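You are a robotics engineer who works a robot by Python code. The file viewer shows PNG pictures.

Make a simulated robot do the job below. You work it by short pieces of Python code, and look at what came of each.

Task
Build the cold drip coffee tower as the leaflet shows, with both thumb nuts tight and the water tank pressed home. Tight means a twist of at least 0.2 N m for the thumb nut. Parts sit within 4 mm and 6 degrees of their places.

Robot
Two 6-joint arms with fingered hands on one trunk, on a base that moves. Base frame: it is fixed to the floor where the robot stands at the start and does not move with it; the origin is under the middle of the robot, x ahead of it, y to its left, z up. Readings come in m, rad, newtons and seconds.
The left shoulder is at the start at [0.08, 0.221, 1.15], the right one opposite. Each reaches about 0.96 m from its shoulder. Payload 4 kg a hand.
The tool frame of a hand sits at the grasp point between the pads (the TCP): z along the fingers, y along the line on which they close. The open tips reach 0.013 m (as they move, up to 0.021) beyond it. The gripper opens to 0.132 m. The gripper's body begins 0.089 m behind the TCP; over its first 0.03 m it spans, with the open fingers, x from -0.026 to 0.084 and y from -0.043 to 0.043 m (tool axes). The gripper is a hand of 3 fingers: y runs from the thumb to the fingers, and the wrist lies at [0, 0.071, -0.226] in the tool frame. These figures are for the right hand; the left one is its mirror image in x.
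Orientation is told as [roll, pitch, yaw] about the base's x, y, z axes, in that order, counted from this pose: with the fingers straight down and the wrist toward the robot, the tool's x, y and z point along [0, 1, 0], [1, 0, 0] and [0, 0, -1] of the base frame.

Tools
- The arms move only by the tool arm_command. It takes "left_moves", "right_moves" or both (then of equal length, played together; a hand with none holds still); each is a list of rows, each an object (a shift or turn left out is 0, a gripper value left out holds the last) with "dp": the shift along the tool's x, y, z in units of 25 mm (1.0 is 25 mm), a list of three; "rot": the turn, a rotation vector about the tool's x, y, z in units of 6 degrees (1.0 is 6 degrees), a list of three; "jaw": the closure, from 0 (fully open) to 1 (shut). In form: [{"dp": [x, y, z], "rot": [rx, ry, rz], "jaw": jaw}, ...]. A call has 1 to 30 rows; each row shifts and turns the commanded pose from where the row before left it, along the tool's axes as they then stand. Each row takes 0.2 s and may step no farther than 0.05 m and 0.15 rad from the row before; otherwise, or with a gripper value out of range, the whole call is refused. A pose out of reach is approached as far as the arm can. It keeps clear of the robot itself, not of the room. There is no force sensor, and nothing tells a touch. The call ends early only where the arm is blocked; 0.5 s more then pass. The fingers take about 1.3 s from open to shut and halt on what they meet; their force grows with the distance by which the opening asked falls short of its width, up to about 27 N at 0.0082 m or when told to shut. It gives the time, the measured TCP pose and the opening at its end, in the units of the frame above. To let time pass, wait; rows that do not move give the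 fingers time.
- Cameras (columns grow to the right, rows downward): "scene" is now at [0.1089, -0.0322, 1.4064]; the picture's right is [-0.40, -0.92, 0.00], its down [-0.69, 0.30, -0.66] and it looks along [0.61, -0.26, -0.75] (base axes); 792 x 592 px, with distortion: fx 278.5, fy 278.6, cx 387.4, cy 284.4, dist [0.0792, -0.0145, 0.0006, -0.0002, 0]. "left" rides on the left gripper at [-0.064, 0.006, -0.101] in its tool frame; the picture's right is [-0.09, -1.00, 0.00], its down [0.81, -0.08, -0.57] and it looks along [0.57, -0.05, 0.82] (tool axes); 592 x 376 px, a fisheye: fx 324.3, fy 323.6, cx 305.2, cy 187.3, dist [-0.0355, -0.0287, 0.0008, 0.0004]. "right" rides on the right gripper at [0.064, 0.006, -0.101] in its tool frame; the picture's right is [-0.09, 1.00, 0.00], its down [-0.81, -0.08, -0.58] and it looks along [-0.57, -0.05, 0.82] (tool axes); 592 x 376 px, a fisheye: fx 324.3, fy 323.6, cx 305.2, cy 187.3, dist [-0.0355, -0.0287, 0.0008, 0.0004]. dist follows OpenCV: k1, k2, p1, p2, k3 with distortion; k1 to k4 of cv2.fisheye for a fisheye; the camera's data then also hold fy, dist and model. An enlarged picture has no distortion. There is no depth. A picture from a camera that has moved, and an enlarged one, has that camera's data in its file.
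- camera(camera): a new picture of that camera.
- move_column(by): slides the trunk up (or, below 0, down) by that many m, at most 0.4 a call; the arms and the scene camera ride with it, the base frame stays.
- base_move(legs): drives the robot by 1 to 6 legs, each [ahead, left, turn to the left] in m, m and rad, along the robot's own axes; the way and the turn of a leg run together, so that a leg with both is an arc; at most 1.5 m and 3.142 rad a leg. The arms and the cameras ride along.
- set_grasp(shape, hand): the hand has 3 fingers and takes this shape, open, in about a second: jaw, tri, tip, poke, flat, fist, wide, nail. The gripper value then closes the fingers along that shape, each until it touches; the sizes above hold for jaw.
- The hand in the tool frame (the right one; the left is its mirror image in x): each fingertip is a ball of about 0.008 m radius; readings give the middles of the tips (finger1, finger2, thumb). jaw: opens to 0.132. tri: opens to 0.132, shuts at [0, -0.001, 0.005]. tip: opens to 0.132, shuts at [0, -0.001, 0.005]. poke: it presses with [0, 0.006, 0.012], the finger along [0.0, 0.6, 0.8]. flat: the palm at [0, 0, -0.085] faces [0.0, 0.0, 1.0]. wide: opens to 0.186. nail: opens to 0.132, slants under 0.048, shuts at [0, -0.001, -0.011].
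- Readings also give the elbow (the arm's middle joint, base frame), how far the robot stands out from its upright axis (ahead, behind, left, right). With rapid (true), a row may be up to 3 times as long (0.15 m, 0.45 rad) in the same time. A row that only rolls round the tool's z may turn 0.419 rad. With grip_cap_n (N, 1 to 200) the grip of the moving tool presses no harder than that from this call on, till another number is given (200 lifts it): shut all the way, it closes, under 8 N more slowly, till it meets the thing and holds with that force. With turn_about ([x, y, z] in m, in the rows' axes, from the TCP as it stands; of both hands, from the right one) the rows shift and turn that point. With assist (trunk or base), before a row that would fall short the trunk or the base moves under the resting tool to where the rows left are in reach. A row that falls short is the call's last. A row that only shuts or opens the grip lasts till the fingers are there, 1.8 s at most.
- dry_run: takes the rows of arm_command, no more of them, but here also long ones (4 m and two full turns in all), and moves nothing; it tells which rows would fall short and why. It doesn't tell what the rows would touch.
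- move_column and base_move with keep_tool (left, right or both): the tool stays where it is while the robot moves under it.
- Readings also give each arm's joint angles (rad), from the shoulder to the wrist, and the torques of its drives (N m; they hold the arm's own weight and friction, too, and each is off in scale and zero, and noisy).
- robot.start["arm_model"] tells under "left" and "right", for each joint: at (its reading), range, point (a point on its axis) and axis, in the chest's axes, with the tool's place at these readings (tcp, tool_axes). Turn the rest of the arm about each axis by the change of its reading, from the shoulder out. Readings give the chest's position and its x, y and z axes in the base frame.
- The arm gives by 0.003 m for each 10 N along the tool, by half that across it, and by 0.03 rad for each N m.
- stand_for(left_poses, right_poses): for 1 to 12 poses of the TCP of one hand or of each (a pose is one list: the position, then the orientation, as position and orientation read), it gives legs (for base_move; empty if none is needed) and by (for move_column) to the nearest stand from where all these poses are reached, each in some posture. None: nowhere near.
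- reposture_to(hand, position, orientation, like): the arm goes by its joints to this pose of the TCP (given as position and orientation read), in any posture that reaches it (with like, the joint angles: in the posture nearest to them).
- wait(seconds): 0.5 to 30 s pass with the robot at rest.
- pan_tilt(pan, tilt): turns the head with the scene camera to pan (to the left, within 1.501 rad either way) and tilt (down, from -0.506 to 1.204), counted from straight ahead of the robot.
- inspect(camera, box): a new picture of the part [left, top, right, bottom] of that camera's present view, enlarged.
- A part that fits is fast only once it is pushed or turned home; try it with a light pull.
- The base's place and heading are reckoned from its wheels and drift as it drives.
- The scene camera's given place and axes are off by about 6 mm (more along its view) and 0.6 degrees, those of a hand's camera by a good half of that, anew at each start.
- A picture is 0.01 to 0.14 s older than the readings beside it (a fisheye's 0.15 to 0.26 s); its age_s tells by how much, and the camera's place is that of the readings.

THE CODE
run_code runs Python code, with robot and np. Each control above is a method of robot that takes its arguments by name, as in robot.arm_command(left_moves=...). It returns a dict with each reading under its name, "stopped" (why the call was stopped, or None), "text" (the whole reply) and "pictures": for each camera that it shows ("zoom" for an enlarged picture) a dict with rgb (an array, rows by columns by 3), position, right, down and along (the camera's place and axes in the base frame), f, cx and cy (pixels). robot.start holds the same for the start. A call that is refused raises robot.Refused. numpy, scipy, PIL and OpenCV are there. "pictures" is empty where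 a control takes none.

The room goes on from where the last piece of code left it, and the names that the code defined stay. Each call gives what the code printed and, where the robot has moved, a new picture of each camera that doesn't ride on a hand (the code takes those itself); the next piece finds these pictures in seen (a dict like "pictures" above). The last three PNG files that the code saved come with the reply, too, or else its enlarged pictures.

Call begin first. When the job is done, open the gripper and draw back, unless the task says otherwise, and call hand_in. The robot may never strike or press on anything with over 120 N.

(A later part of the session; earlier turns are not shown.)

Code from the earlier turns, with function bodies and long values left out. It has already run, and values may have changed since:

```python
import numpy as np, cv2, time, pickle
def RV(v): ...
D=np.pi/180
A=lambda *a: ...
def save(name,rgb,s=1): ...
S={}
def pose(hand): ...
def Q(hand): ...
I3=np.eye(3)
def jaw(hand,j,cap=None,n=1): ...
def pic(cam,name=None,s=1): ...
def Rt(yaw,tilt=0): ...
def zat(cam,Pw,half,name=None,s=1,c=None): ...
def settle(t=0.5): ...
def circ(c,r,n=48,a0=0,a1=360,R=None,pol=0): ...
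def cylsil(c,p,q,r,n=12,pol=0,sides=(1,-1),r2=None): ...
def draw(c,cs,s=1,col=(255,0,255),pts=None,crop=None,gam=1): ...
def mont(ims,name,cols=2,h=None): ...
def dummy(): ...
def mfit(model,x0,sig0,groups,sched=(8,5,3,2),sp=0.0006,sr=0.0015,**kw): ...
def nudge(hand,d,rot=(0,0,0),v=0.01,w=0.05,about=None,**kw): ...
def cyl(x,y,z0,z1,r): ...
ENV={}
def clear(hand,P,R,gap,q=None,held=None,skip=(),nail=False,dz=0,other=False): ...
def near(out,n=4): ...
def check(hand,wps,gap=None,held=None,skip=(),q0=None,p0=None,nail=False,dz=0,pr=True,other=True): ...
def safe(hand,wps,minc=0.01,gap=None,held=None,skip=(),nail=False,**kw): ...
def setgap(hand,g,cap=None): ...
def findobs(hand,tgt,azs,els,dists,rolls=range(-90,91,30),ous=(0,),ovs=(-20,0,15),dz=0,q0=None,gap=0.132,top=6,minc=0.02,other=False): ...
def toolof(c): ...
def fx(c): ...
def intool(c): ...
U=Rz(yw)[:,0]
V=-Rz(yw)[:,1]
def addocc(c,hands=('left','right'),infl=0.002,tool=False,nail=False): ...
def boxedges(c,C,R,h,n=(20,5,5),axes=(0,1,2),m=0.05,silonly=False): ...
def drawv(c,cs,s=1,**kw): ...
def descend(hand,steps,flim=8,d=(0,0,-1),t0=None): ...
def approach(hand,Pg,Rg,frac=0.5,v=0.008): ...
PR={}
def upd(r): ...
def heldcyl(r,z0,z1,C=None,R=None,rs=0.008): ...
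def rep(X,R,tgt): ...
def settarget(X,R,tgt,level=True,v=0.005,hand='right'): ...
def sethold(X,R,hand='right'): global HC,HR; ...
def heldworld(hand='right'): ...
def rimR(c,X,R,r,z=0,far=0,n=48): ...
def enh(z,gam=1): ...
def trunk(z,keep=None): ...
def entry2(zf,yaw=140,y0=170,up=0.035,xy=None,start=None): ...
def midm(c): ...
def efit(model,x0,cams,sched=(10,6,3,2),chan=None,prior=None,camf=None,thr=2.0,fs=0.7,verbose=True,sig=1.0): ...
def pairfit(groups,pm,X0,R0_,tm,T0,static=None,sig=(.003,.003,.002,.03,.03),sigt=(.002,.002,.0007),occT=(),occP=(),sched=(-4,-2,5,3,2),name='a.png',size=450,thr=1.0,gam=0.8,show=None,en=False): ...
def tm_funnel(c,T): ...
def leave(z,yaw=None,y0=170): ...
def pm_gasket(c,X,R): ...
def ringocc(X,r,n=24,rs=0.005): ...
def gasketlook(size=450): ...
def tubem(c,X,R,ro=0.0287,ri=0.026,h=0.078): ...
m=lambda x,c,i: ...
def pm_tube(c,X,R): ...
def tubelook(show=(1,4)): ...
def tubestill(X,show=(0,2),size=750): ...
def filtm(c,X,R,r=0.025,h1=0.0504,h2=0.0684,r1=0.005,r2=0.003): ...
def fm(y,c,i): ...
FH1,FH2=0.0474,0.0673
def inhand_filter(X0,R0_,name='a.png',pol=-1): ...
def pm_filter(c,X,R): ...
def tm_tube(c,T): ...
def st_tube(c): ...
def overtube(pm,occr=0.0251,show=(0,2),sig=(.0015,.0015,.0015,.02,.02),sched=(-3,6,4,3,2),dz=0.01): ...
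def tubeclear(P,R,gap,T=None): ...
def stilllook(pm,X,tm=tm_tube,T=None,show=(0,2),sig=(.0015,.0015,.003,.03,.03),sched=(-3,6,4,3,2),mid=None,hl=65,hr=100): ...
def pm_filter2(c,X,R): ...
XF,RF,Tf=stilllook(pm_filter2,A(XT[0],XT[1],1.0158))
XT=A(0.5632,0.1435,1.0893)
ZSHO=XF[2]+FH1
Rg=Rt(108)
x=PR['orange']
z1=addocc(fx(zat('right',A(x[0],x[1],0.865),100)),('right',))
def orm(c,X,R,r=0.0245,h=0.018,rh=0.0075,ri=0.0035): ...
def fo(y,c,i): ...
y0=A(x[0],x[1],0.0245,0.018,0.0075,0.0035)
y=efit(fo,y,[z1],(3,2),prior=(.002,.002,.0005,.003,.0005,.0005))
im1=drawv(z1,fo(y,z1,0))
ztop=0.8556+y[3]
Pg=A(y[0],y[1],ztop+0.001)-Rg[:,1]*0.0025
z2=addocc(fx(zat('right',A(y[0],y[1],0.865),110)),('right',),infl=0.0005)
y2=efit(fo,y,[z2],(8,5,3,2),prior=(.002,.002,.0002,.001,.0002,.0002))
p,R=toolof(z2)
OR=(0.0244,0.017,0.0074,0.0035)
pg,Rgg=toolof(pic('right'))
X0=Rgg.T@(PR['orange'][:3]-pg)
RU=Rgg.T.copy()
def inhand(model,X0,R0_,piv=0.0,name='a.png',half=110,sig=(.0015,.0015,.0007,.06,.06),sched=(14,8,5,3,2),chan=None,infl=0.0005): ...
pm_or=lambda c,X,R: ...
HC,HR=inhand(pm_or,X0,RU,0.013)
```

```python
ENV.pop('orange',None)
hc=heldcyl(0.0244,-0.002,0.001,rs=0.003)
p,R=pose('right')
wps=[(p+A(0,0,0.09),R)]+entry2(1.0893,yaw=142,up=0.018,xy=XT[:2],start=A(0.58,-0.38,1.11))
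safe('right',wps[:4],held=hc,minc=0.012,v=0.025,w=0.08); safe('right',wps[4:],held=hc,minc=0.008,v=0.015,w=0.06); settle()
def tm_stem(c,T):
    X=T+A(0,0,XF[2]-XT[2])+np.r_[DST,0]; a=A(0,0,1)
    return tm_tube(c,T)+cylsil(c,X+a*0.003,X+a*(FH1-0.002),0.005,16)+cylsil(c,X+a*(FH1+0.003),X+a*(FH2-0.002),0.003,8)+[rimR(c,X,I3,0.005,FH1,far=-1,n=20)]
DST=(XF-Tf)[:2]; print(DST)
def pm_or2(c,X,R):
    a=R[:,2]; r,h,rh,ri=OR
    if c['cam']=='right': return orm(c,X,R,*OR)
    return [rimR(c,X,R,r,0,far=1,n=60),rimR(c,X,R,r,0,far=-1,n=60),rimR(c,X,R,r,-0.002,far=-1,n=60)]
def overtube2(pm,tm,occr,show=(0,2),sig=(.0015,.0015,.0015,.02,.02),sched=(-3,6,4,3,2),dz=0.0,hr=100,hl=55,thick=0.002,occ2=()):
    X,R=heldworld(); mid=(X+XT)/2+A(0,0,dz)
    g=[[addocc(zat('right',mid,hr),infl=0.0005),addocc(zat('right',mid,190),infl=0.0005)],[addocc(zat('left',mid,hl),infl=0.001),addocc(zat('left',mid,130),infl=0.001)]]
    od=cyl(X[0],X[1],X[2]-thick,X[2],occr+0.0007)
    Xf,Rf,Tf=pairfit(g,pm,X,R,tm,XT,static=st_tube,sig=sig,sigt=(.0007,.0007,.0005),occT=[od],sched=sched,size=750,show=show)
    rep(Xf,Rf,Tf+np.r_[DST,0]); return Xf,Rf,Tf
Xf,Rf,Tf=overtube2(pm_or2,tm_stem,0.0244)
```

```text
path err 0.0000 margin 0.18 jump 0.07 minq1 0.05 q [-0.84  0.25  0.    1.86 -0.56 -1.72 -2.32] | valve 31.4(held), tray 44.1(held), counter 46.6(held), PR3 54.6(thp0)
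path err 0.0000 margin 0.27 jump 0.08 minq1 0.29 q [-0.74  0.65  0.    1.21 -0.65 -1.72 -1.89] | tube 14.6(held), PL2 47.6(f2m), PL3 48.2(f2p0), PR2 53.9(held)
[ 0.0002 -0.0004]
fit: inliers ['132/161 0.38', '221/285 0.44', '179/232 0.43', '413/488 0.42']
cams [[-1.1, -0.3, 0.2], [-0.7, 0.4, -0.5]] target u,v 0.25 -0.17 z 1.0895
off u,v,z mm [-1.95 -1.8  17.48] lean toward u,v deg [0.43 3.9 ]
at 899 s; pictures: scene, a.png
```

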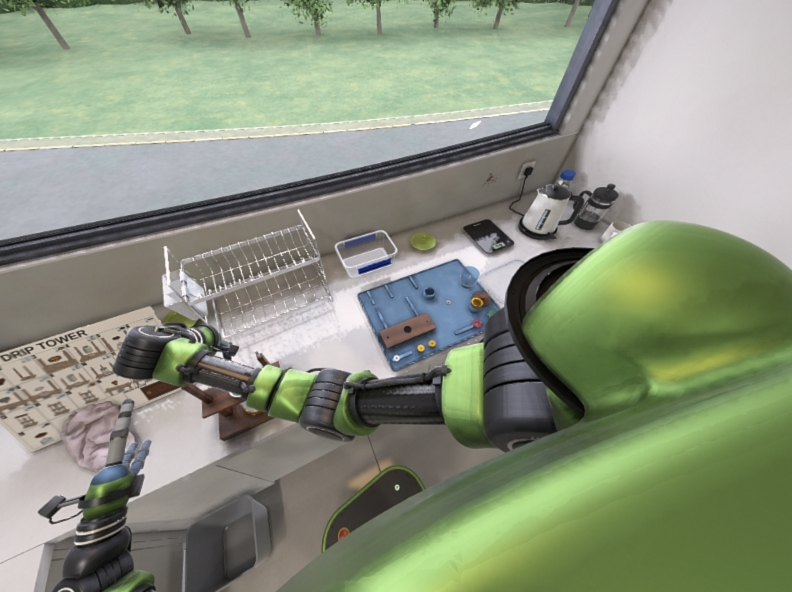

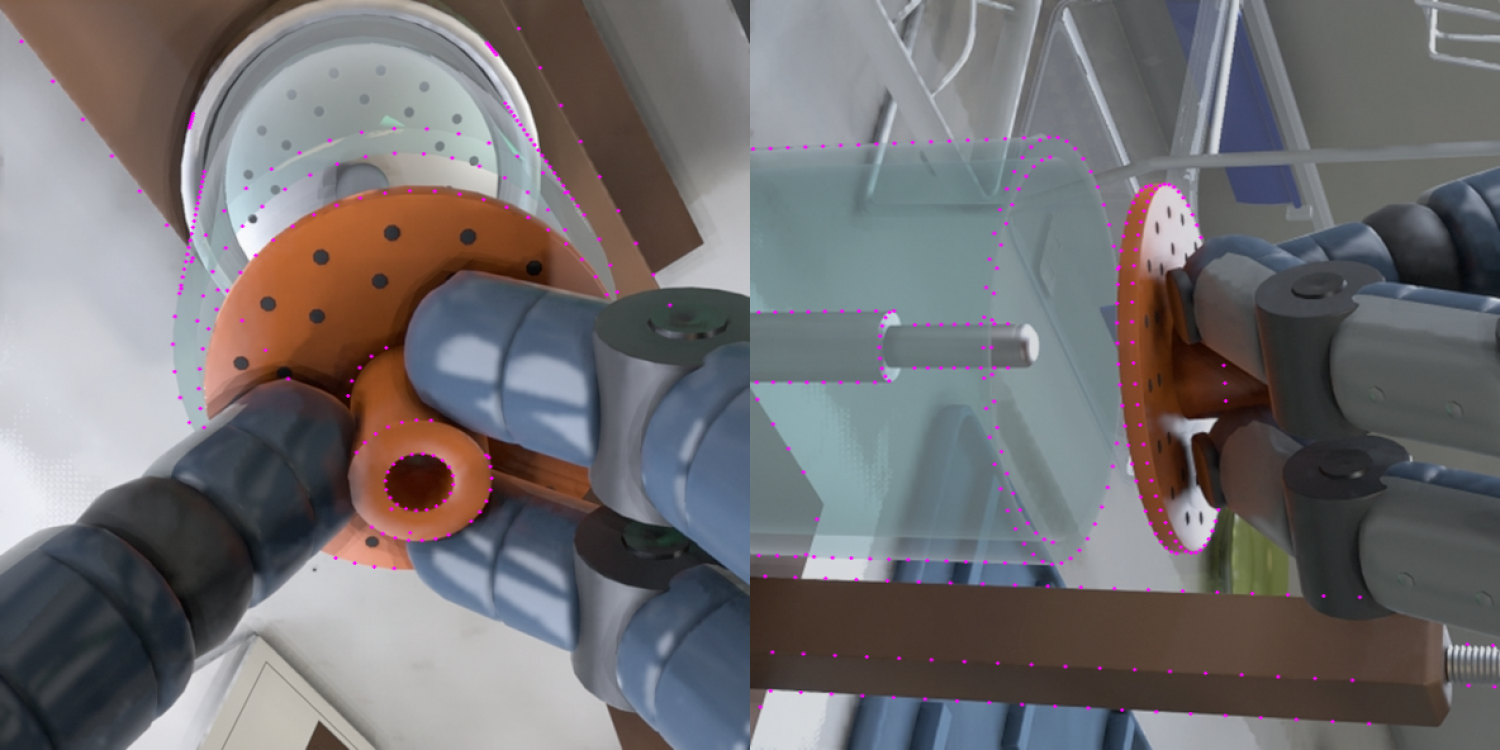

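```python
sethold(Xf,Rf); print(HC,(-HR[:2,2]/D))
Xf,Rf,Tf=overtube2(pm_or2,tm_stem,0.0244,sched=(5,3,2),sig=(.0015,.0015,.0015,.04,.04))
sethold(Xf,Rf); print(HC,(-HR[:2,2]/D))
settarget(Xf,Rf,Tf+np.r_[DST,0.007],v=0.003)
Xf,Rf,Tf=overtube2(pm_or2,tm_stem,0.0244,sched=(6,4,3,2),sig=(.001,.001,.001,.03,.03))
sethold(Xf,Rf); print(HC,(-HR[:2,2]/D))
```

```text
[0.0008 0.0029 0.016 ] [0.97   0.3116]
fit: inliers ['130/160 0.36', '224/284 0.37', '175/234 0.49', '408/484 0.41']
cams [[-1.1, -0.3, 0.2], [-0.7, 0.4, -0.4]] target u,v 0.21 -0.15 z 1.0895
off u,v,z mm [-1.96 -1.82 17.53] lean toward u,v deg [0.46 4.01]
[0.0008 0.0029 0.016 ] [1.0433 0.3969]
fit: inliers ['147/176 0.39', '224/268 0.45', '176/230 0.47', '387/474 0.41']
cams [[-0.9, -0.6, 0.3], [-0.7, 0.4, -0.6]] target u,v 0.10 -0.08 z 1.0894
off u,v,z mm [0.66 0.32 8.12] lean toward u,v deg [ 1.36 -3.13]
[0.0005 0.0022 0.0157] [ 0.7401 -2.8878]
at 901 s; pictures: scene, a.png
```

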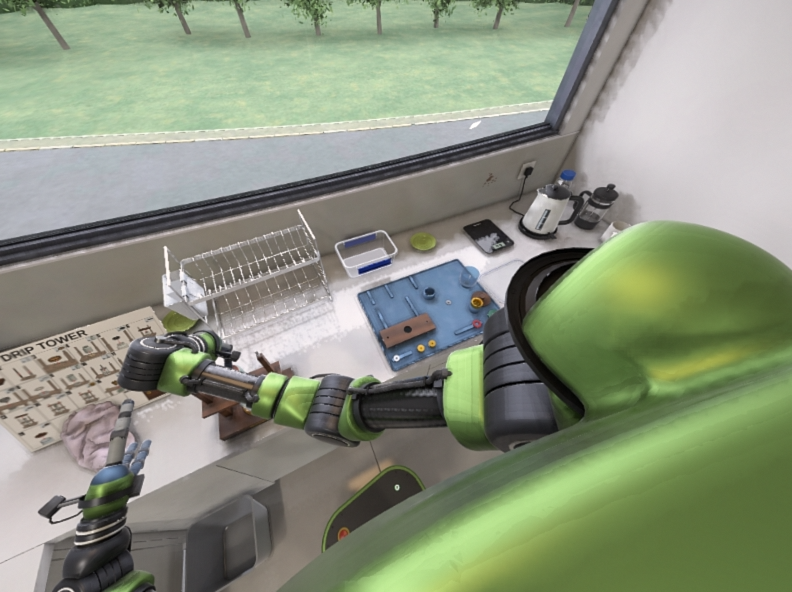

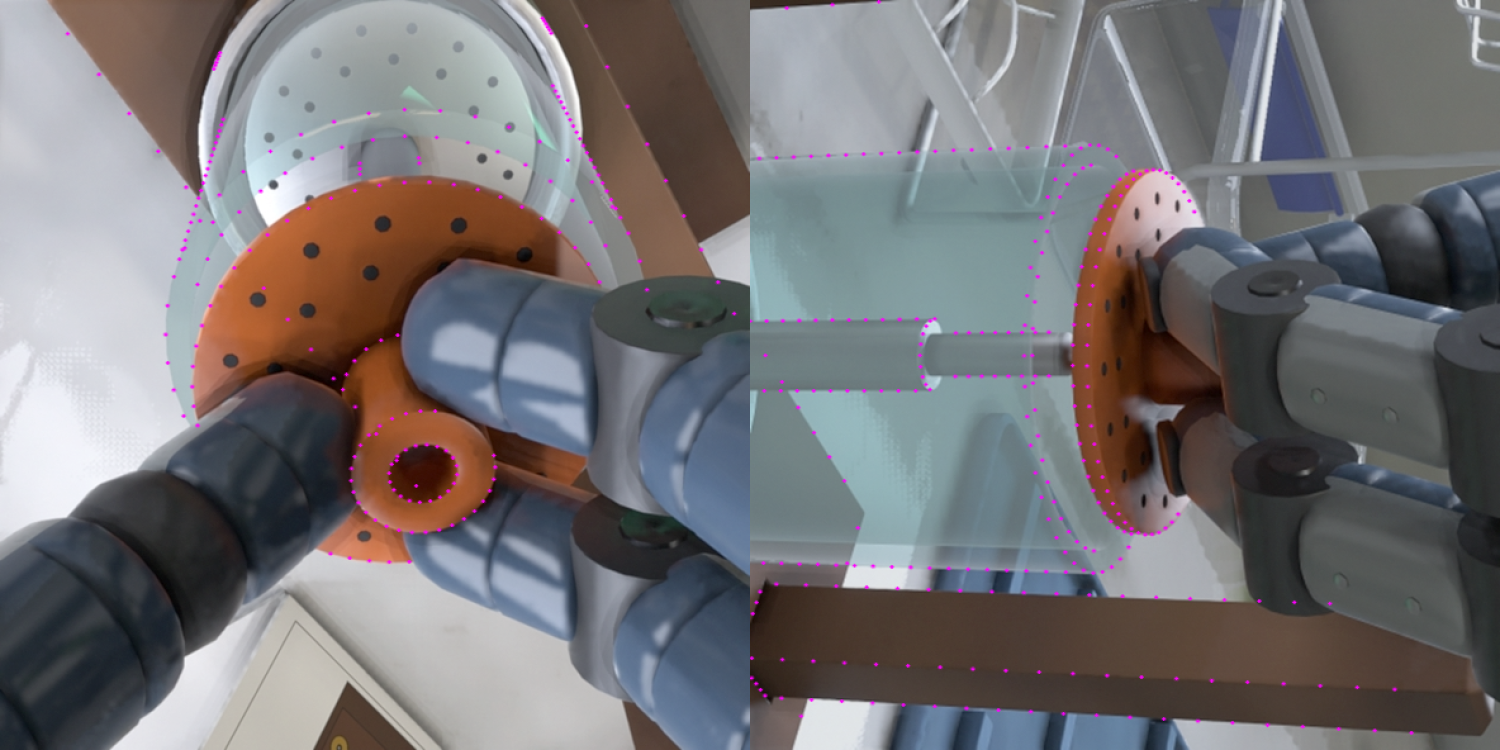

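```python
for k in range(4):
    upd(robot.wait(seconds=0.7)); X_,R_=inhand(pm_or,HC,HR,0.013,name=None,sched=(8,5,3,2),sig=(.001,.001,.0002,.06,.06)); print(S['right_fingertips'])
dummy()
```

```text
fit: inliers ['74/80 0.22']
in tool [-0.3228  2.0676 15.7264] pivot [-0.4749  2.6091  2.7386] lean deg [ 0.67 -2.39]
[[0.0123, 0.0085, 0.0051], [-0.0119, 0.0079, 0.0052], [-0.0004, -0.0127, 0.0042]]
fit: inliers ['73/81 0.24']
in tool [-0.3169  2.0697 15.7232] pivot [-0.4711  2.6098  2.7354] lean deg [ 0.68 -2.38]
[[0.0123, 0.0085, 0.0051], [-0.0119, 0.0079, 0.0052], [-0.0004, -0.0127, 0.0042]]
fit: inliers ['75/80 0.23']
in tool [-0.3222  2.0668 15.7289] pivot [-0.4754  2.6091  2.7411] lean deg [ 0.67 -2.39]
[[0.0123, 0.0085, 0.0051], [-0.0119, 0.0079, 0.0052], [-0.0004, -0.0127, 0.0042]]
fit: inliers ['74/81 0.22']
in tool [-0.3126  2.066  15.7234] pivot [-0.4699  2.6088  2.7357] lean deg [ 0.69 -2.39]
[[0.0123, 0.0085, 0.0051], [-0.0119, 0.0079, 0.0052], [-0.0004, -0.0127, 0.0042]]
at 904 s; pictures: scene
```

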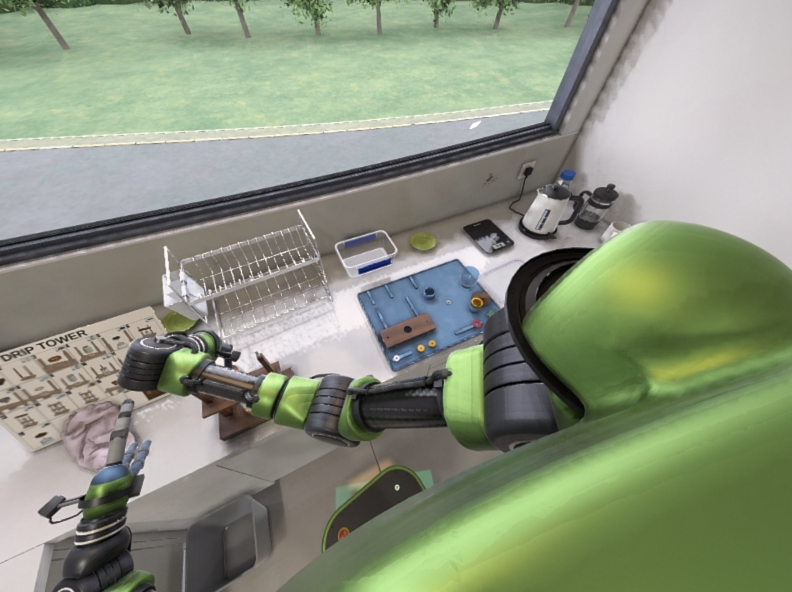

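```python
rv=np.cross(Rf[:,2],[0,0,1])*0.7
nudge('right',Tf+np.r_[DST,0.003]-Xf,rv,v=0.003,w=0.02,about=Xf); settle()
Xf,Rf,Tf=overtube2(pm_or2,tm_stem,0.0244,sched=(8,6,4,3,2),sig=(.001,.001,.001,.04,.04))
sethold(Xf,Rf); print(HC,(-HR[:2,2]/D))
```

```text
fit: inliers ['144/178 0.42', '199/255 0.49', '176/244 0.43', '389/458 0.39']
cams [[-0.9, -0.8, -0.1], [-0.2, 0.3, -0.7]] target u,v 0.14 -0.08 z 1.0895
off u,v,z mm [-0.49 -0.19  2.98] lean toward u,v deg [ 0.75 -0.96]
[0.0007 0.0019 0.0161] [ 0.8403 -3.3179]
at 905 s; pictures: scene, a.png
```

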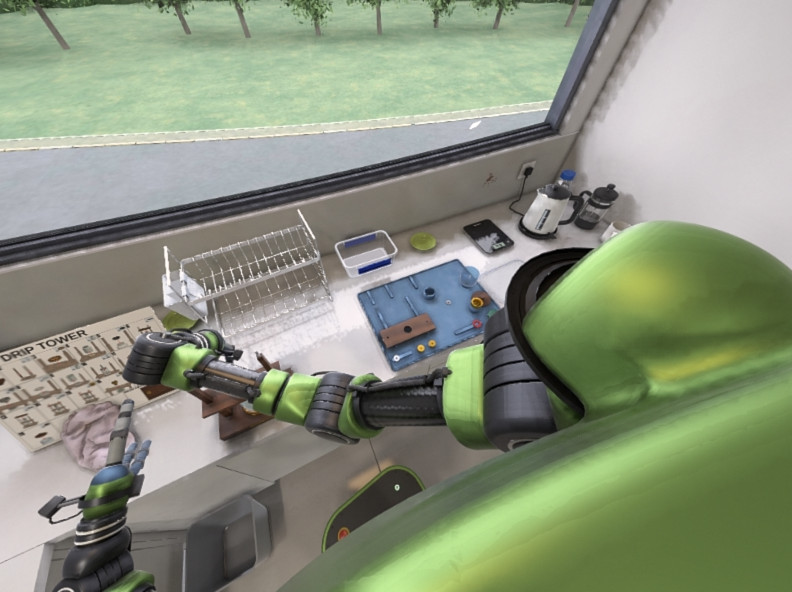

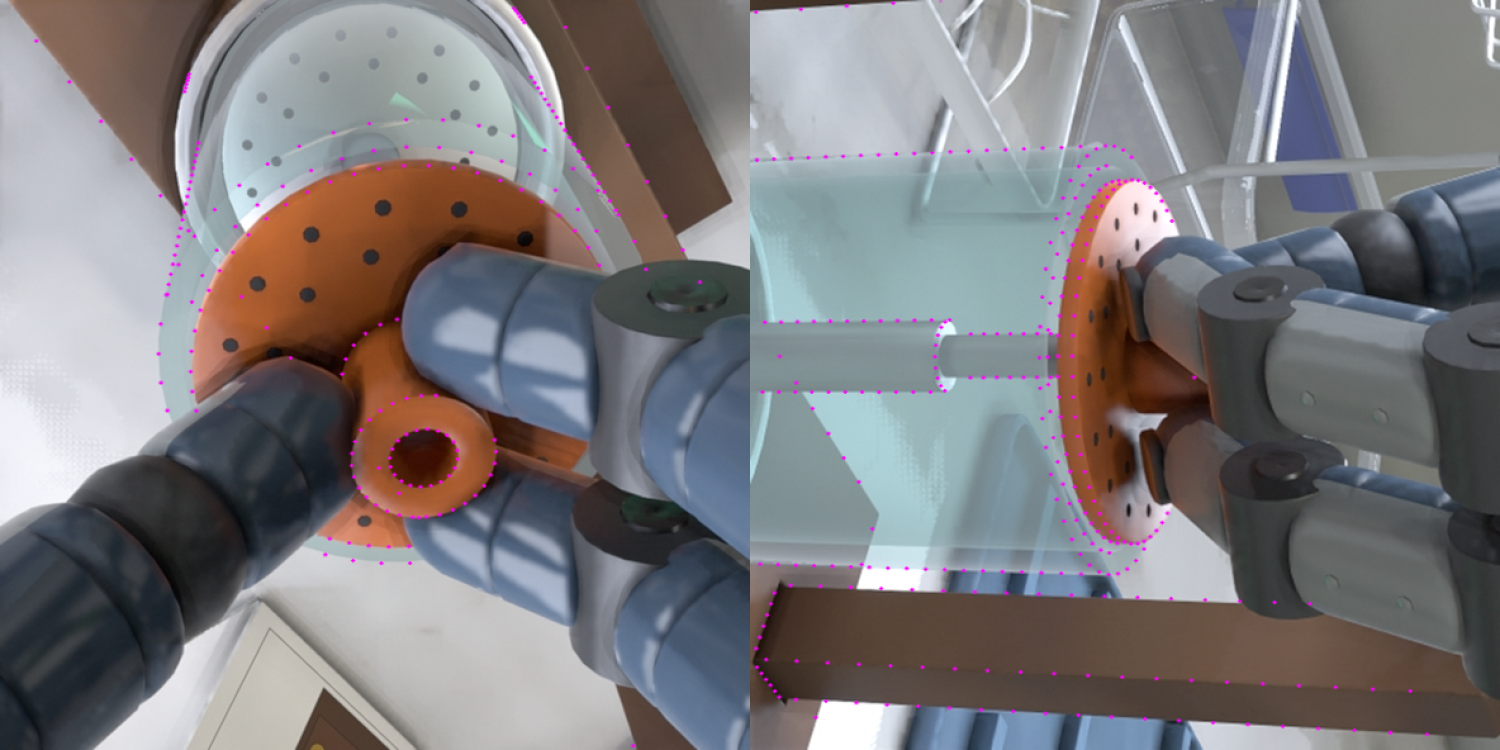

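```python
p,R=toolof(pic('right'))
for dep in (0.008,0.01,0.012,0.014,0.016):
    dz=dep-(Tf[2]-Xf[2]); print(dep,tubeclear(p-A(0,0,dz),R,0.005,Tf),tubeclear(p-A(0,0,dz),R,0.011,Tf))
nudge('right',U*0.0004+V*0.0001+A(0,0,-0.003),v=0.002); settle()
tot,F=descend('right',[0.002,0.002,0.002,0.002],flim=2.5)
Xf,Rf,Tf=overtube2(pm_or2,tm_stem,0.0244,sched=(8,6,4,3,2),sig=(.001,.001,.001,.04,.04))
sethold(Xf,Rf); print(HC,(-HR[:2,2]/D))
```

```text
0.008 (np.float64(3.3), 'thd') (np.float64(1.0), 'thd')
0.01 (np.float64(2.2), 'thd') (np.float64(-0.4), 'thd')
0.012 (np.float64(0.7), 'thd') (np.float64(-1.5), 'thd')
0.014 (np.float64(-0.8), 'thd') (np.float64(-2.7), 'thd')
0.016 (np.float64(-2.1), 'thd') (np.float64(-4.4), 'thd')
cmd 2.0 moved [-0.9  0.9 -2.3] F [-0.1  0.1  0. ] gap 0.0033
cmd 4.0 moved [ 0.6 -0.7 -4.1] F [-0.1 -0.  -0.3] gap 0.0033
cmd 6.0 moved [ 0.4 -0.1 -5.9] F [ 0.1  0.  -0.5] gap 0.0033
cmd 8.0 moved [-1.5 -0.1 -9.4] F [-0.1 -0.2 -0.4] gap 0.0033
fit: inliers ['115/168 0.55', '178/253 0.57', '157/223 0.51', '371/444 0.44']
cams [[-0.5, -0.7, 0.7], [-0.6, 0.3, -0.6]] target u,v 0.09 -0.06 z 1.0894
off u,v,z mm [ 0.07 -0.53 -9.51] lean toward u,v deg [ 1.18 -0.05]
[0.0002 0.0015 0.0169] [ 1.6434 -2.7161]
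at 910 s; pictures: scene, a.png
```

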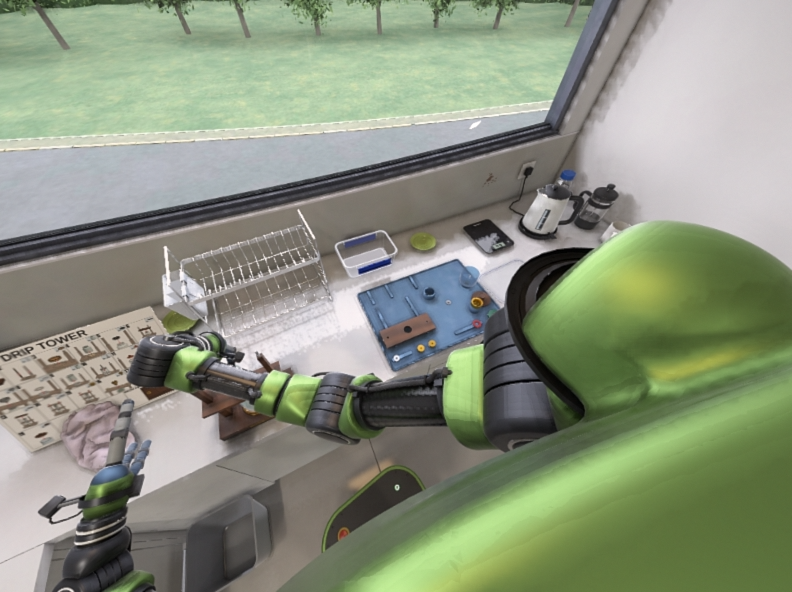

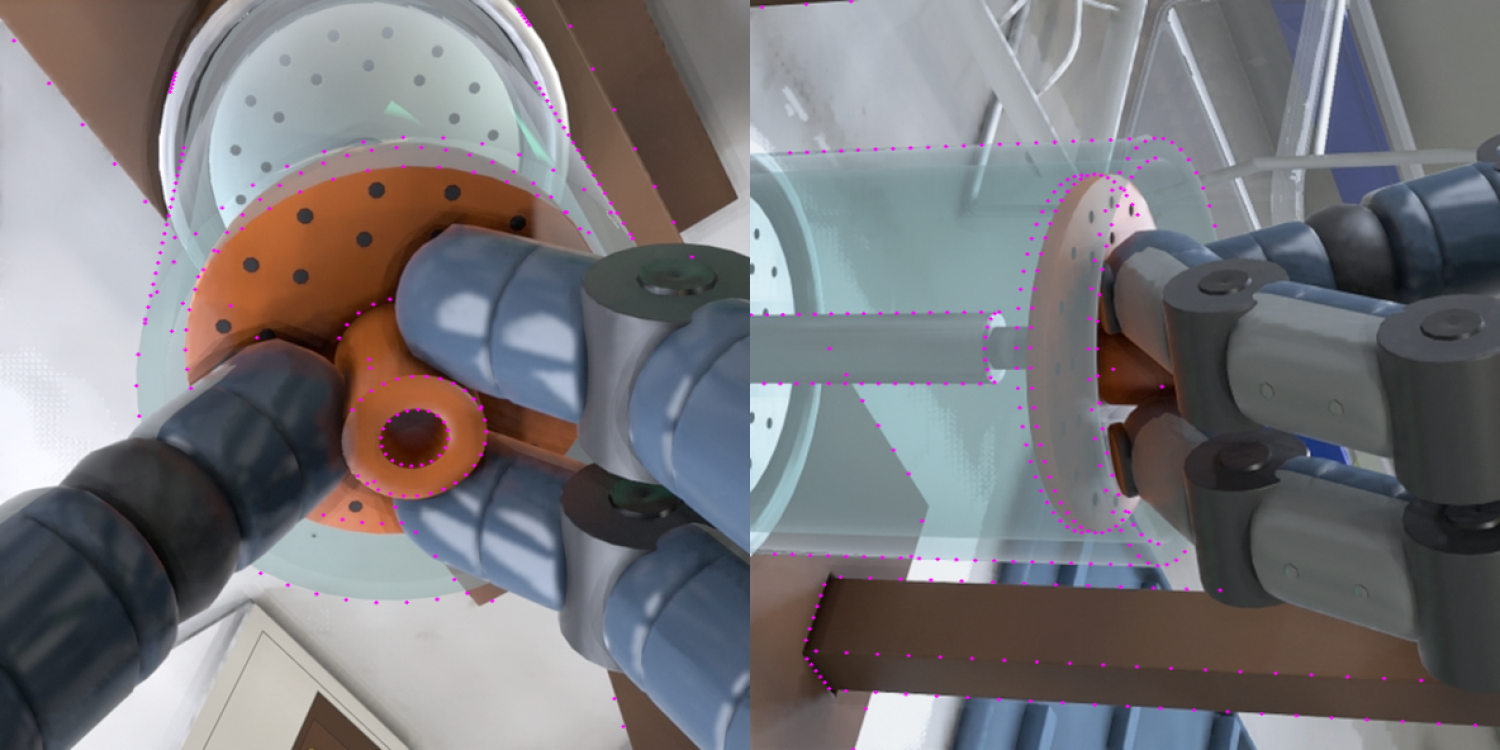

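```python
nudge('right',[0,0,0.001],v=0.002); settle()
setgap('right',0.0105); settle(); print(S['right_fingertips'])
nudge('right',[0,0,0.03],v=0.005); setgap('right',0.05); settle()
def pm_or3(c,X,R):
    a=R[:,2]; r,h,rh,ri=OR
    return [rimR(c,X,R,r,0,far=0,n=60),rimR(c,X,R,rh,h,far=0,n=32),rimR(c,X,R,rh,0,far=-1,n=24)]+cylsil(c,X+a*0.002,X+a*(h-0.002),rh,8)
XO,RO,Tf=stilllook(pm_or3,A(XF[0],XF[1],ZSHO+0.002))
```

```text
[[0.0123, 0.0134, 0.0055], [-0.0122, 0.011, 0.0052], [0.0002, -0.0143, 0.0037]]
fit: inliers ['234/288 0.40', '320/402 0.37', '277/316 0.37', '441/502 0.37']
cams [[-0.4, -1.4, 0.6], [-0.7, 0.4, -0.4]] target u,v -0.16 -0.06 z 1.0894
off u,v,z mm [ -0.11  -0.87 -23.11] lean toward u,v deg [-0.13  0.12]
[0.5621 0.1434 1.0663] [0.563  0.1434 1.0894]
at 916 s; pictures: scene, a.png
```

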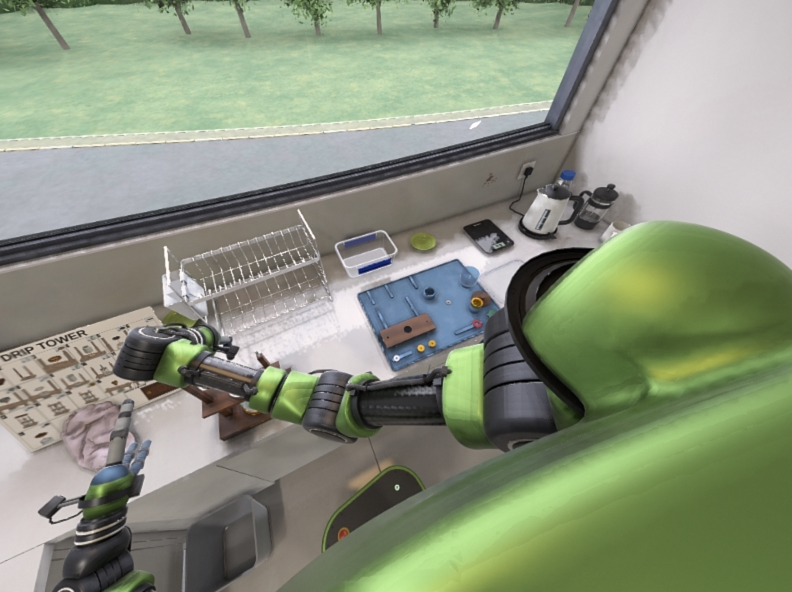

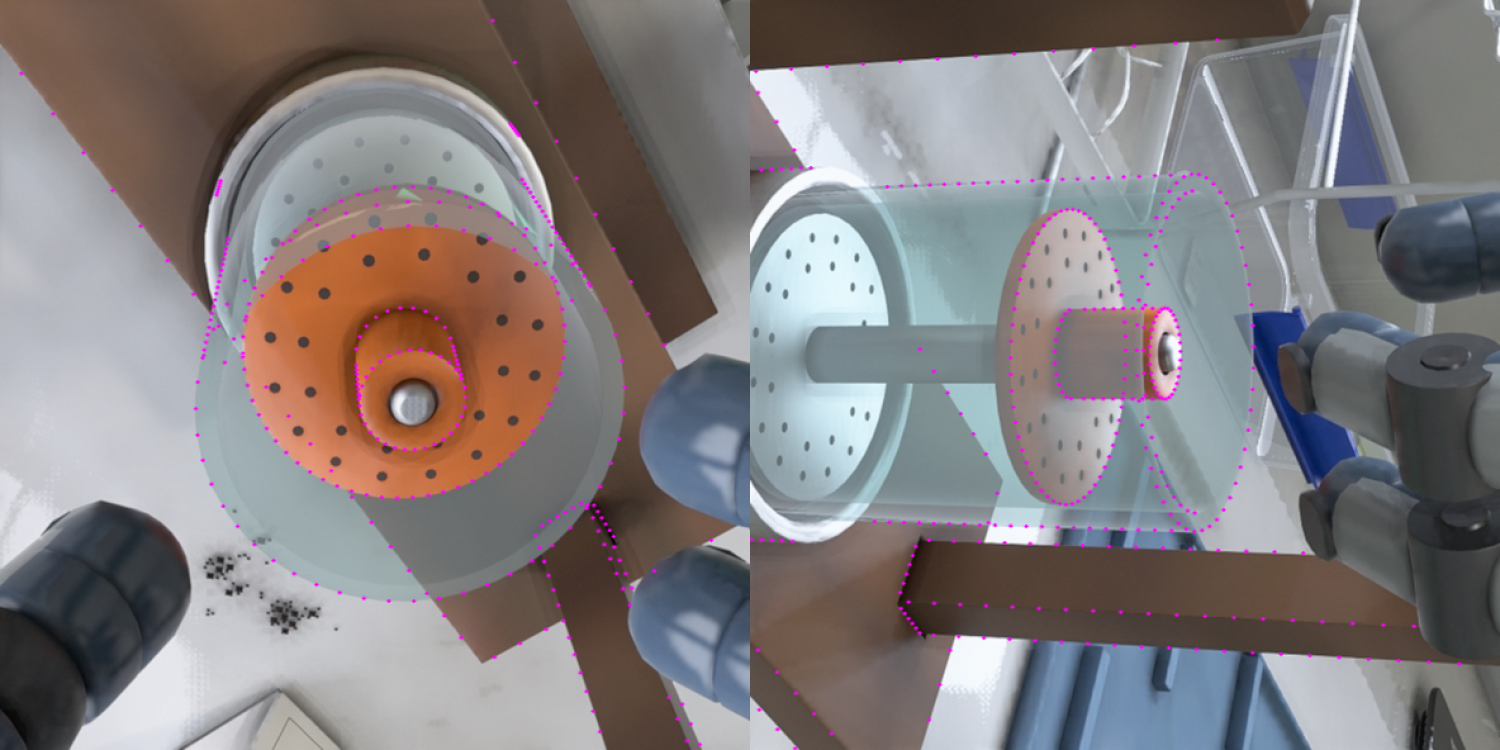

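```python
leave(1.14)
x=PR['green']; Pg=A(x[0],x[1],0.8695)
print(ENV['green'],ENV['rimN'],ENV['rimR'])
for yaw in (70,80,90,100,110):
    Rg=Rt(yaw); s=check('right',[(A(0.56,-0.35,1.1),Rt(145)),(Pg+A(0,0,0.13),Rg),(Pg,Rg)],gap=0.075,skip=('green','tray','counter'))
```

```text
path err 0.0000 margin 0.26 jump 0.08 minq1 0.05 q [-0.57  0.05  0.    2.15 -0.45 -1.64 -2.55] | tube 26.7(thd0), PR2 53.1(thm0), PR3 53.5(thm), PL2 53.7(f2d0)
('cyl', array([ 0.3606, -0.7472,  0.8588]), np.float64(0.029539823892170344), np.float64(0.00533040022306458)) ('box', array([ 0.3624, -0.5337,  0.856 ]), array([0.26 , 0.003, 0.006]), array([[ 0.1658, -0.9862,  0.    ],
       [ 0.9862,  0.1658,  0.    ],
       [ 0.    ,  0.    ,  1.    ]])) ('box', array([ 0.4992, -0.8173,  0.856 ]), array([0.003, 0.185, 0.006]), array([[ 0.1658, -0.9862,  0.    ],
       [ 0.9862,  0.1658,  0.    ],
       [ 0.    ,  0.    ,  1.    ]]))
path err 0.0486 margin 0.20 jump 0.26 minq1 0.02 q [ 1.    0.75  0.    0.24 -0.86 -0.72 -1.63] | rimR -5.5(thd0), valve 13.6(f2m), rimN 14.5(thd0), oring 17.5(f1d)
path err 0.0000 margin 0.23 jump 0.25 minq1 0.02 q [ 1.01  0.68  0.    0.36 -0.8  -0.65 -1.84] | rimR -5.5(thd0), rimN 11.2(f1d0), oring 20.1(f1d), valve 22.8(f2m)
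path err 0.0000 margin 0.23 jump 0.18 minq1 0.02 q [ 1.03  0.6   0.    0.5  -0.65 -0.58 -2.14] | rimR -5.5(thd0), rimN 3.5(f1d0), oring 17.5(f2d), valve 32.6(f2m)
path err 0.0000 margin 0.20 jump 0.16 minq1 0.02 q [ 1.05  0.57  0.    0.57 -0.46 -0.52 -2.46] | rimR -5.5(thd0), rimN -3.2(f1d0), oring 17.8(f2d), valve 42.2(f2d0)
path err 0.0000 margin 0.04 jump 0.15 minq1 0.02 q [ 1.07  0.55  0.    0.6  -0.22 -0.47 -2.83] | rimN -5.5(f1d0), rimR -3.6(thd0), oring 21.2(f2d), tlid 37.3(thd)
at 921 s; pictures: scene
```

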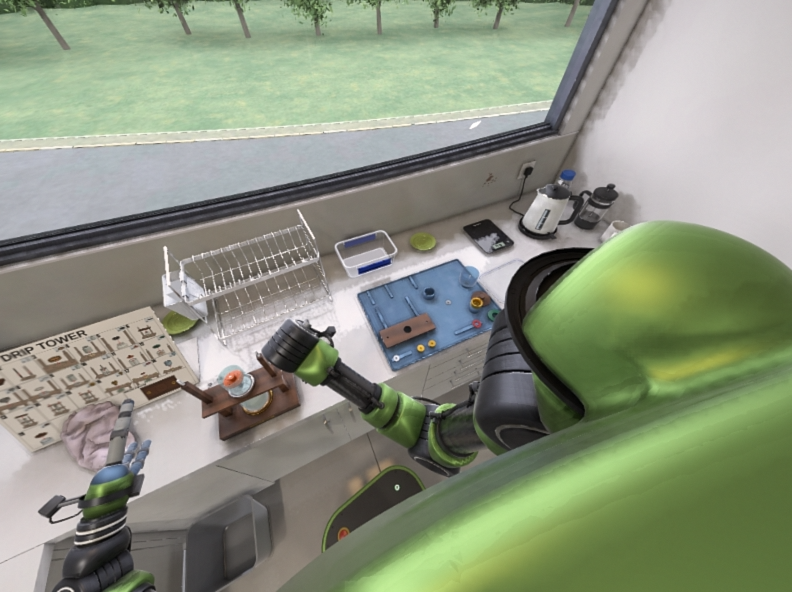

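```python
safe('right',[(A(0.56,-0.35,1.1),Rt(145))],minc=0.02)
trunk(1.46,'left'); settle(); print(pose('right')[0],pose('left')[0],Q('left'))
for yaw in (35,45,55,65):
    Rg=Rt(yaw); s=check('right',[(A(0.5,-0.55,1.03),Rt(110)),(Pg+A(0,0,0.13),Rg),(Pg,Rg)],gap=0.072,skip=('green','tray','counter'))
```

```text
path err 0.0000 margin 0.23 jump 0.05 minq1 0.02 q [ 0.21  0.18  0.    1.85 -0.26 -1.38 -2.78] | PR2 120.9(thm0), PR3 123.5(thm), midS 165.9(thd0), PR1 183.8(thd0)
[ 0.5589 -0.3505  0.9908] [0.5207 0.3138 1.1529] [ 0.672 -0.274  0.     2.091  1.943 -1.098  1.241]
path err 0.0000 margin 0.24 jump 0.09 minq1 0.18 q [ 0.97  0.65  0.    0.77 -0.71 -1.45 -1.47] | rimN -5.5(thd0), valve 2.2(f2m), rimR 4.6(thd0), tlid 13.5(f2d)
path err 0.0000 margin 0.24 jump 0.08 minq1 0.18 q [ 0.97  0.59  0.    0.86 -0.7  -1.37 -1.64] | rimN -2.3(thd0), rimR -0.3(thd0), valve 0.5(f2m), tlid 20.5(f2d)
path err 0.0000 margin 0.24 jump 0.07 minq1 0.18 q [ 0.98  0.54  0.    0.95 -0.68 -1.28 -1.8 ] | rimR -3.7(thd0), valve 3.3(f2m), rimN 4.0(thd0), oring 20.3(f1d)
path err 0.0000 margin 0.24 jump 0.07 minq1 0.18 q [ 0.99  0.5   0.    1.01 -0.63 -1.19 -1.97] | rimR -5.4(thd0), valve 9.7(f2m), rimN 11.1(thd0), oring 18.4(f1d)
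at 928 s; pictures: scene
```

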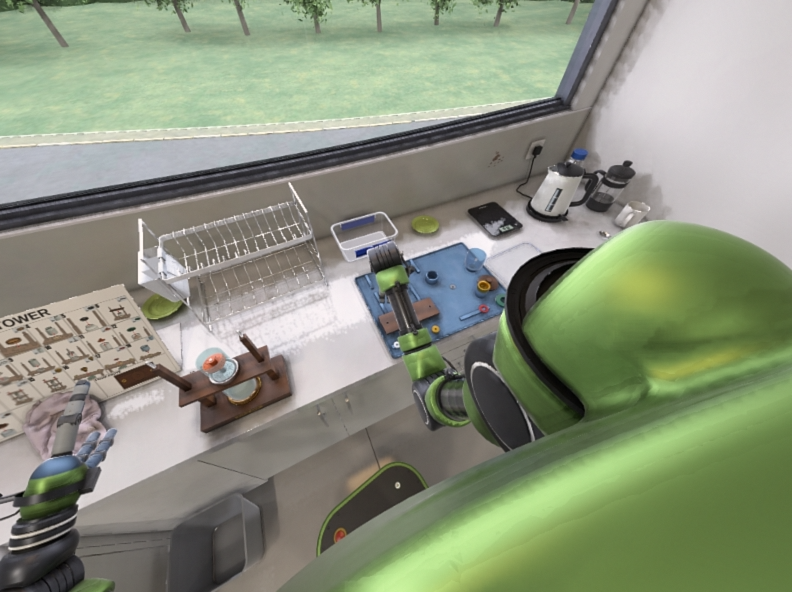

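```python
setgap('right',0.08)
gv=[]
safe('right',[(A(0.5,-0.55,1.03),Rt(110)),(Pg+A(0,0,0.13),Rt(100)),(Pg+A(0,0,0.06),Rt(100))],minc=0.008); settle()
gv.append([addocc(zat('right',x[:3],130),('right',))])
safe('right',[(Pg+A(0,0,0.075),Rt(100)),(Pg+A(0,0,0.075),Rt(45))],minc=0.008); settle()
gv.append([addocc(zat('right',x[:3],130),('right',))])
def gm(c): 
    return [circ(x[:3],x[3])]+sum([boxedges(c,ENV[k][1],ENV[k][3],ENV[k][2],n=(120,120,2),axes=(0,1)) for k in('rimN','rimR')],[])+[circ(PR[k][:3],PR[k][3]) for k in('valve','oring','tlid')]
mont([drawv(enh(fx(g[0])),gm(fx(g[0]))) for g in gv],'a.png',2,750)
```

```text
path err 0.0000 margin 0.20 jump 0.05 minq1 0.18 q [ 1.05  0.41  0.    1.34 -0.25 -1.09 -2.75] | valve 45.3(f2d0), rimR 54.5(thd0), rimN 54.6(f1d0), green 55.1(thd0)
path err 0.0000 margin 0.24 jump 0.07 minq1 0.41 q [ 0.97  0.56  0.    1.14 -0.69 -1.55 -1.79] | valve 28.0(f2d0), rimR 69.5(thd0), rimN 69.5(thd0), green 69.6(thd0)
at 937 s; pictures: scene, a.png
```

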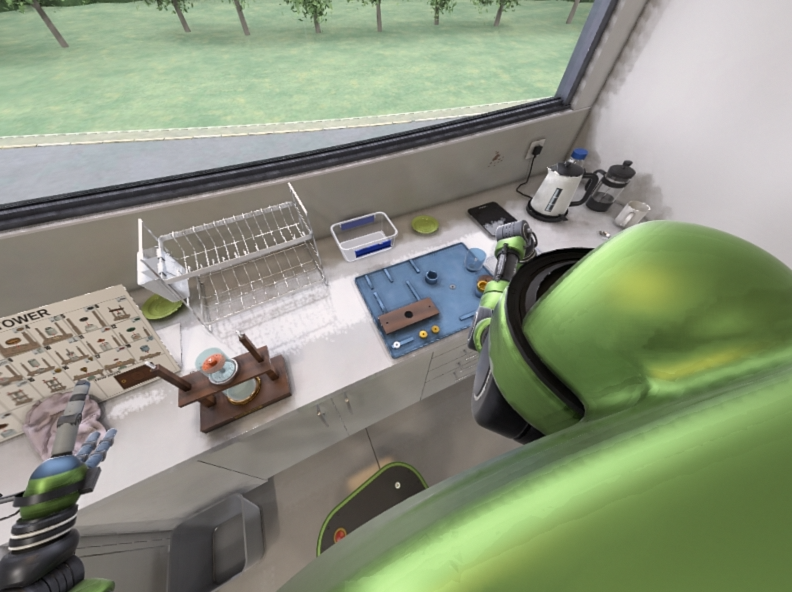

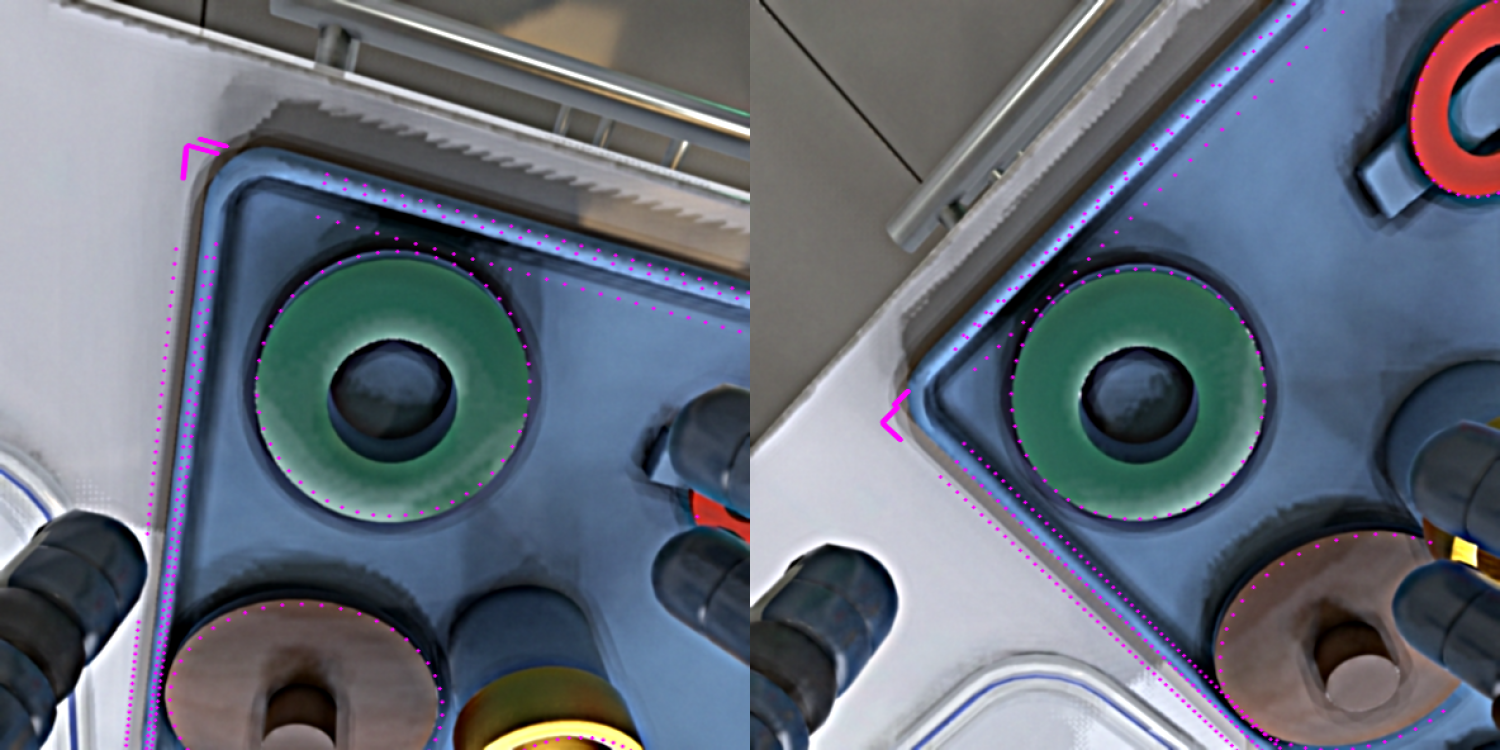

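```python
def grm(c,X,R,r=0.0295,ri=0.0135):
    return [rimR(c,X,R,r,0,far=0,n=60),rimR(c,X,R,ri,0,far=0,n=40)]
def fg(y,c,i): return grm(c,y[:3],I3,y[3],y[4])
y0=np.r_[x[:3],0.0295,0.0135]
y,cf,dv=mfit(fg,y0,(.002,.002,.002,.001,.001),gv,(8,5,3,2),chan=(-0.6,1.0,-0.6),thr=1.0); print(y,(y-y0)*1000,dv*1000)
zz=[fx(zat('right',x[:3],60))]
mont([drawv(cf[0],fg(y,cf[0],0),gam=0.7),drawv(zz[0],fg(y,zz[0],0)+[circ(y[:3]-A(0,0,0.0107),y[4])],gam=0.6)],'a.png',2,750)
```

```text
fit: inliers ['79/99 0.33', '78/100 0.28']
[ 0.3609 -0.7472  0.8648  0.0294  0.0141] [ 0.3137  0.0007  0.6562 -0.1342  0.6197] [[-0.3042  0.0474 -0.3053 -0.1543  0.478   0.0384]
 [ 0.276  -0.0474  0.2463 -0.0357 -0.4515  0.0612]]
at 937 s; pictures: a.png
```

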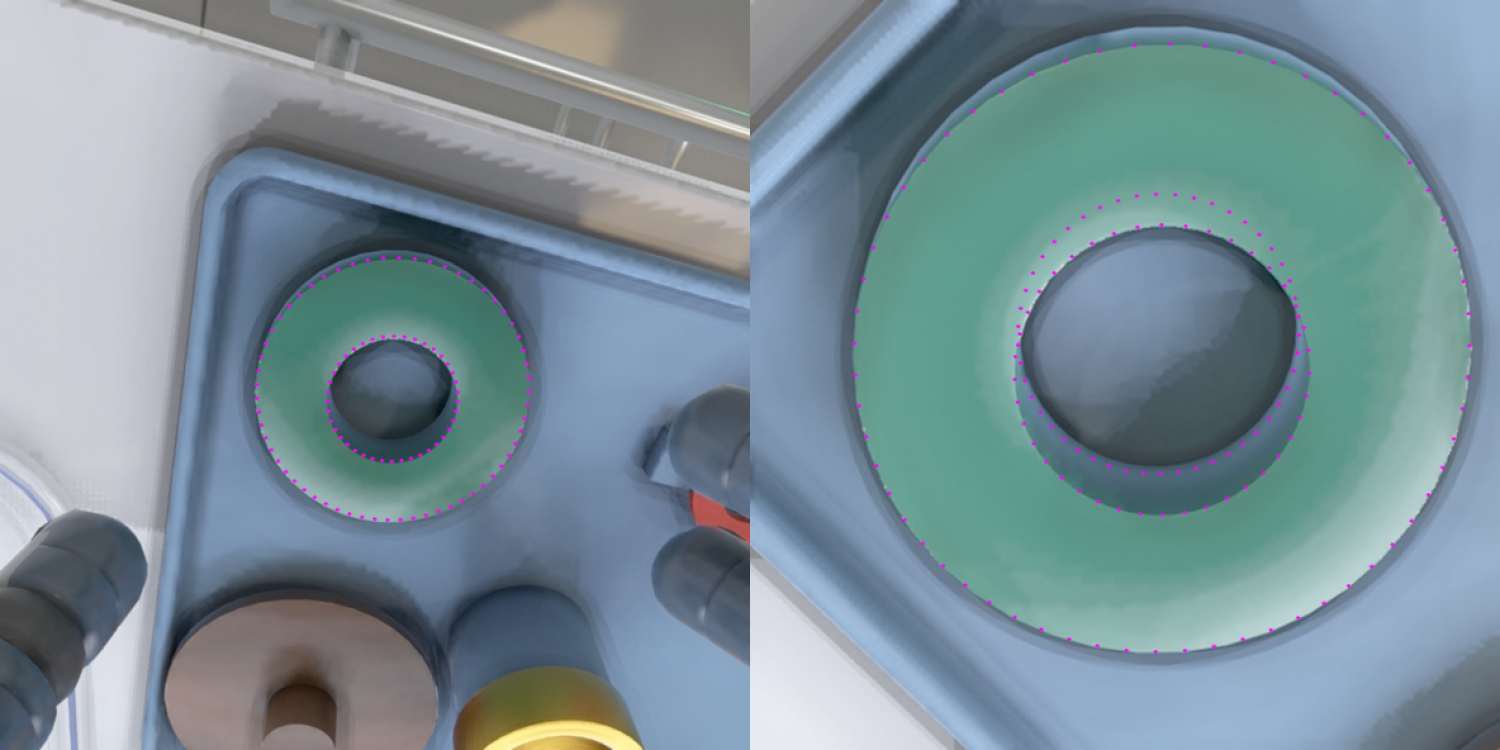

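```python
PR['green']=y[:4].copy(); GRI=y[4]
o=findobs('right',A(y[0],y[1],0.86),range(40,140,20),(25,35),(0.2,0.25),rolls=range(-180,180,30),ovs=(-20,0),gap=0.08,minc=0.025,top=8)
```

```text
0.96 (120, 35, 0.25, 90, 0, 0) [ 0.319 -0.649  0.935] [ 0.62 -0.06  0.    1.44 -1.85 -1.05 -1.69] counter 31.7(f2d0), rimN 31.9(f2d0)
0.89 (100, 35, 0.25, -30, 0, 0) [ 0.363 -0.643  0.938] [ 0.98 -0.25  0.    1.63  1.02 -0.38  0.09] valve 45.4(thd0), oring 46.6(thd0)
0.89 (120, 35, 0.25, 120, 0, -20) [ 0.355 -0.642  0.953] [ 0.64 -0.1   0.    1.68 -1.53 -1.04 -1.42] rimN 42.5(f1d0), tray 51.0(f1d0)
0.87 (80, 35, 0.25, -60, 0, 0) [ 0.401 -0.649  0.937] [ 0.79 -0.13  0.    1.69 -0.03 -0.73  0.98] valve 32.4(thd0), tray 35.9(thm0)
0.77 (100, 35, 0.25, 90, 0, -20) [ 0.396 -0.636  0.938] [ 0.49  0.11  0.    1.32 -1.72 -1.24 -1.61] tray 32.8(f2d0), counter 35.3(f2d0)
0.77 (100, 35, 0.25, -60, 0, 0) [ 0.365 -0.642  0.937] [ 1.1  -0.22  0.    1.77  0.58 -0.92  0.1 ] rimN 30.7(thp0), oring 32.7(thd0)
0.75 (120, 25, 0.25, 150, 0, -20) [ 0.339 -0.638  0.946] [ 0.65 -0.12  0.    1.69 -1.42 -1.26 -0.96] rimN 42.5(f1d0), oring 48.6(f1d0)
0.74 (120, 25, 0.2, -120, 0, -20) [ 0.307 -0.692  0.912] [ 1.12 -0.07  0.    1.75 -0.25 -1.27 -0.47] counter 31.6(thd0), rimN 47.4(thd0)
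at 937 s; pictures: none, as the robot has not moved
```

```python
safe('right',[(Pg+A(0,0,0.09),Rt(90)),(A(0.43,-0.56,0.95),Rt(125)),(A(0.43,-0.56,0.905),Rt(125))],minc=0.012); settle()
z=fx(zat('right',A(y[0],y[1],0.86),55)); zs=fx(zat('scene',A(y[0],y[1],0.86),22))
mont([draw(z,[circ(y[:3],y[3],24),circ(y[:3]-A(0,0,0.0113),0.0255,24)],gam=0.6),draw(zs,[],gam=0.7)],'a.png',2,750)
```

```text
path err 0.0000 margin 0.08 jump 0.06 minq1 0.09 q [ 0.75  0.09  0.    1.7  -0.16 -1.11 -2.9 ] | valve 29.1(f2d0), top 37.1(f2d0), rimN 37.8(f1d0), tray 38.5(f1d0)
at 942 s; pictures: scene, a.png
```

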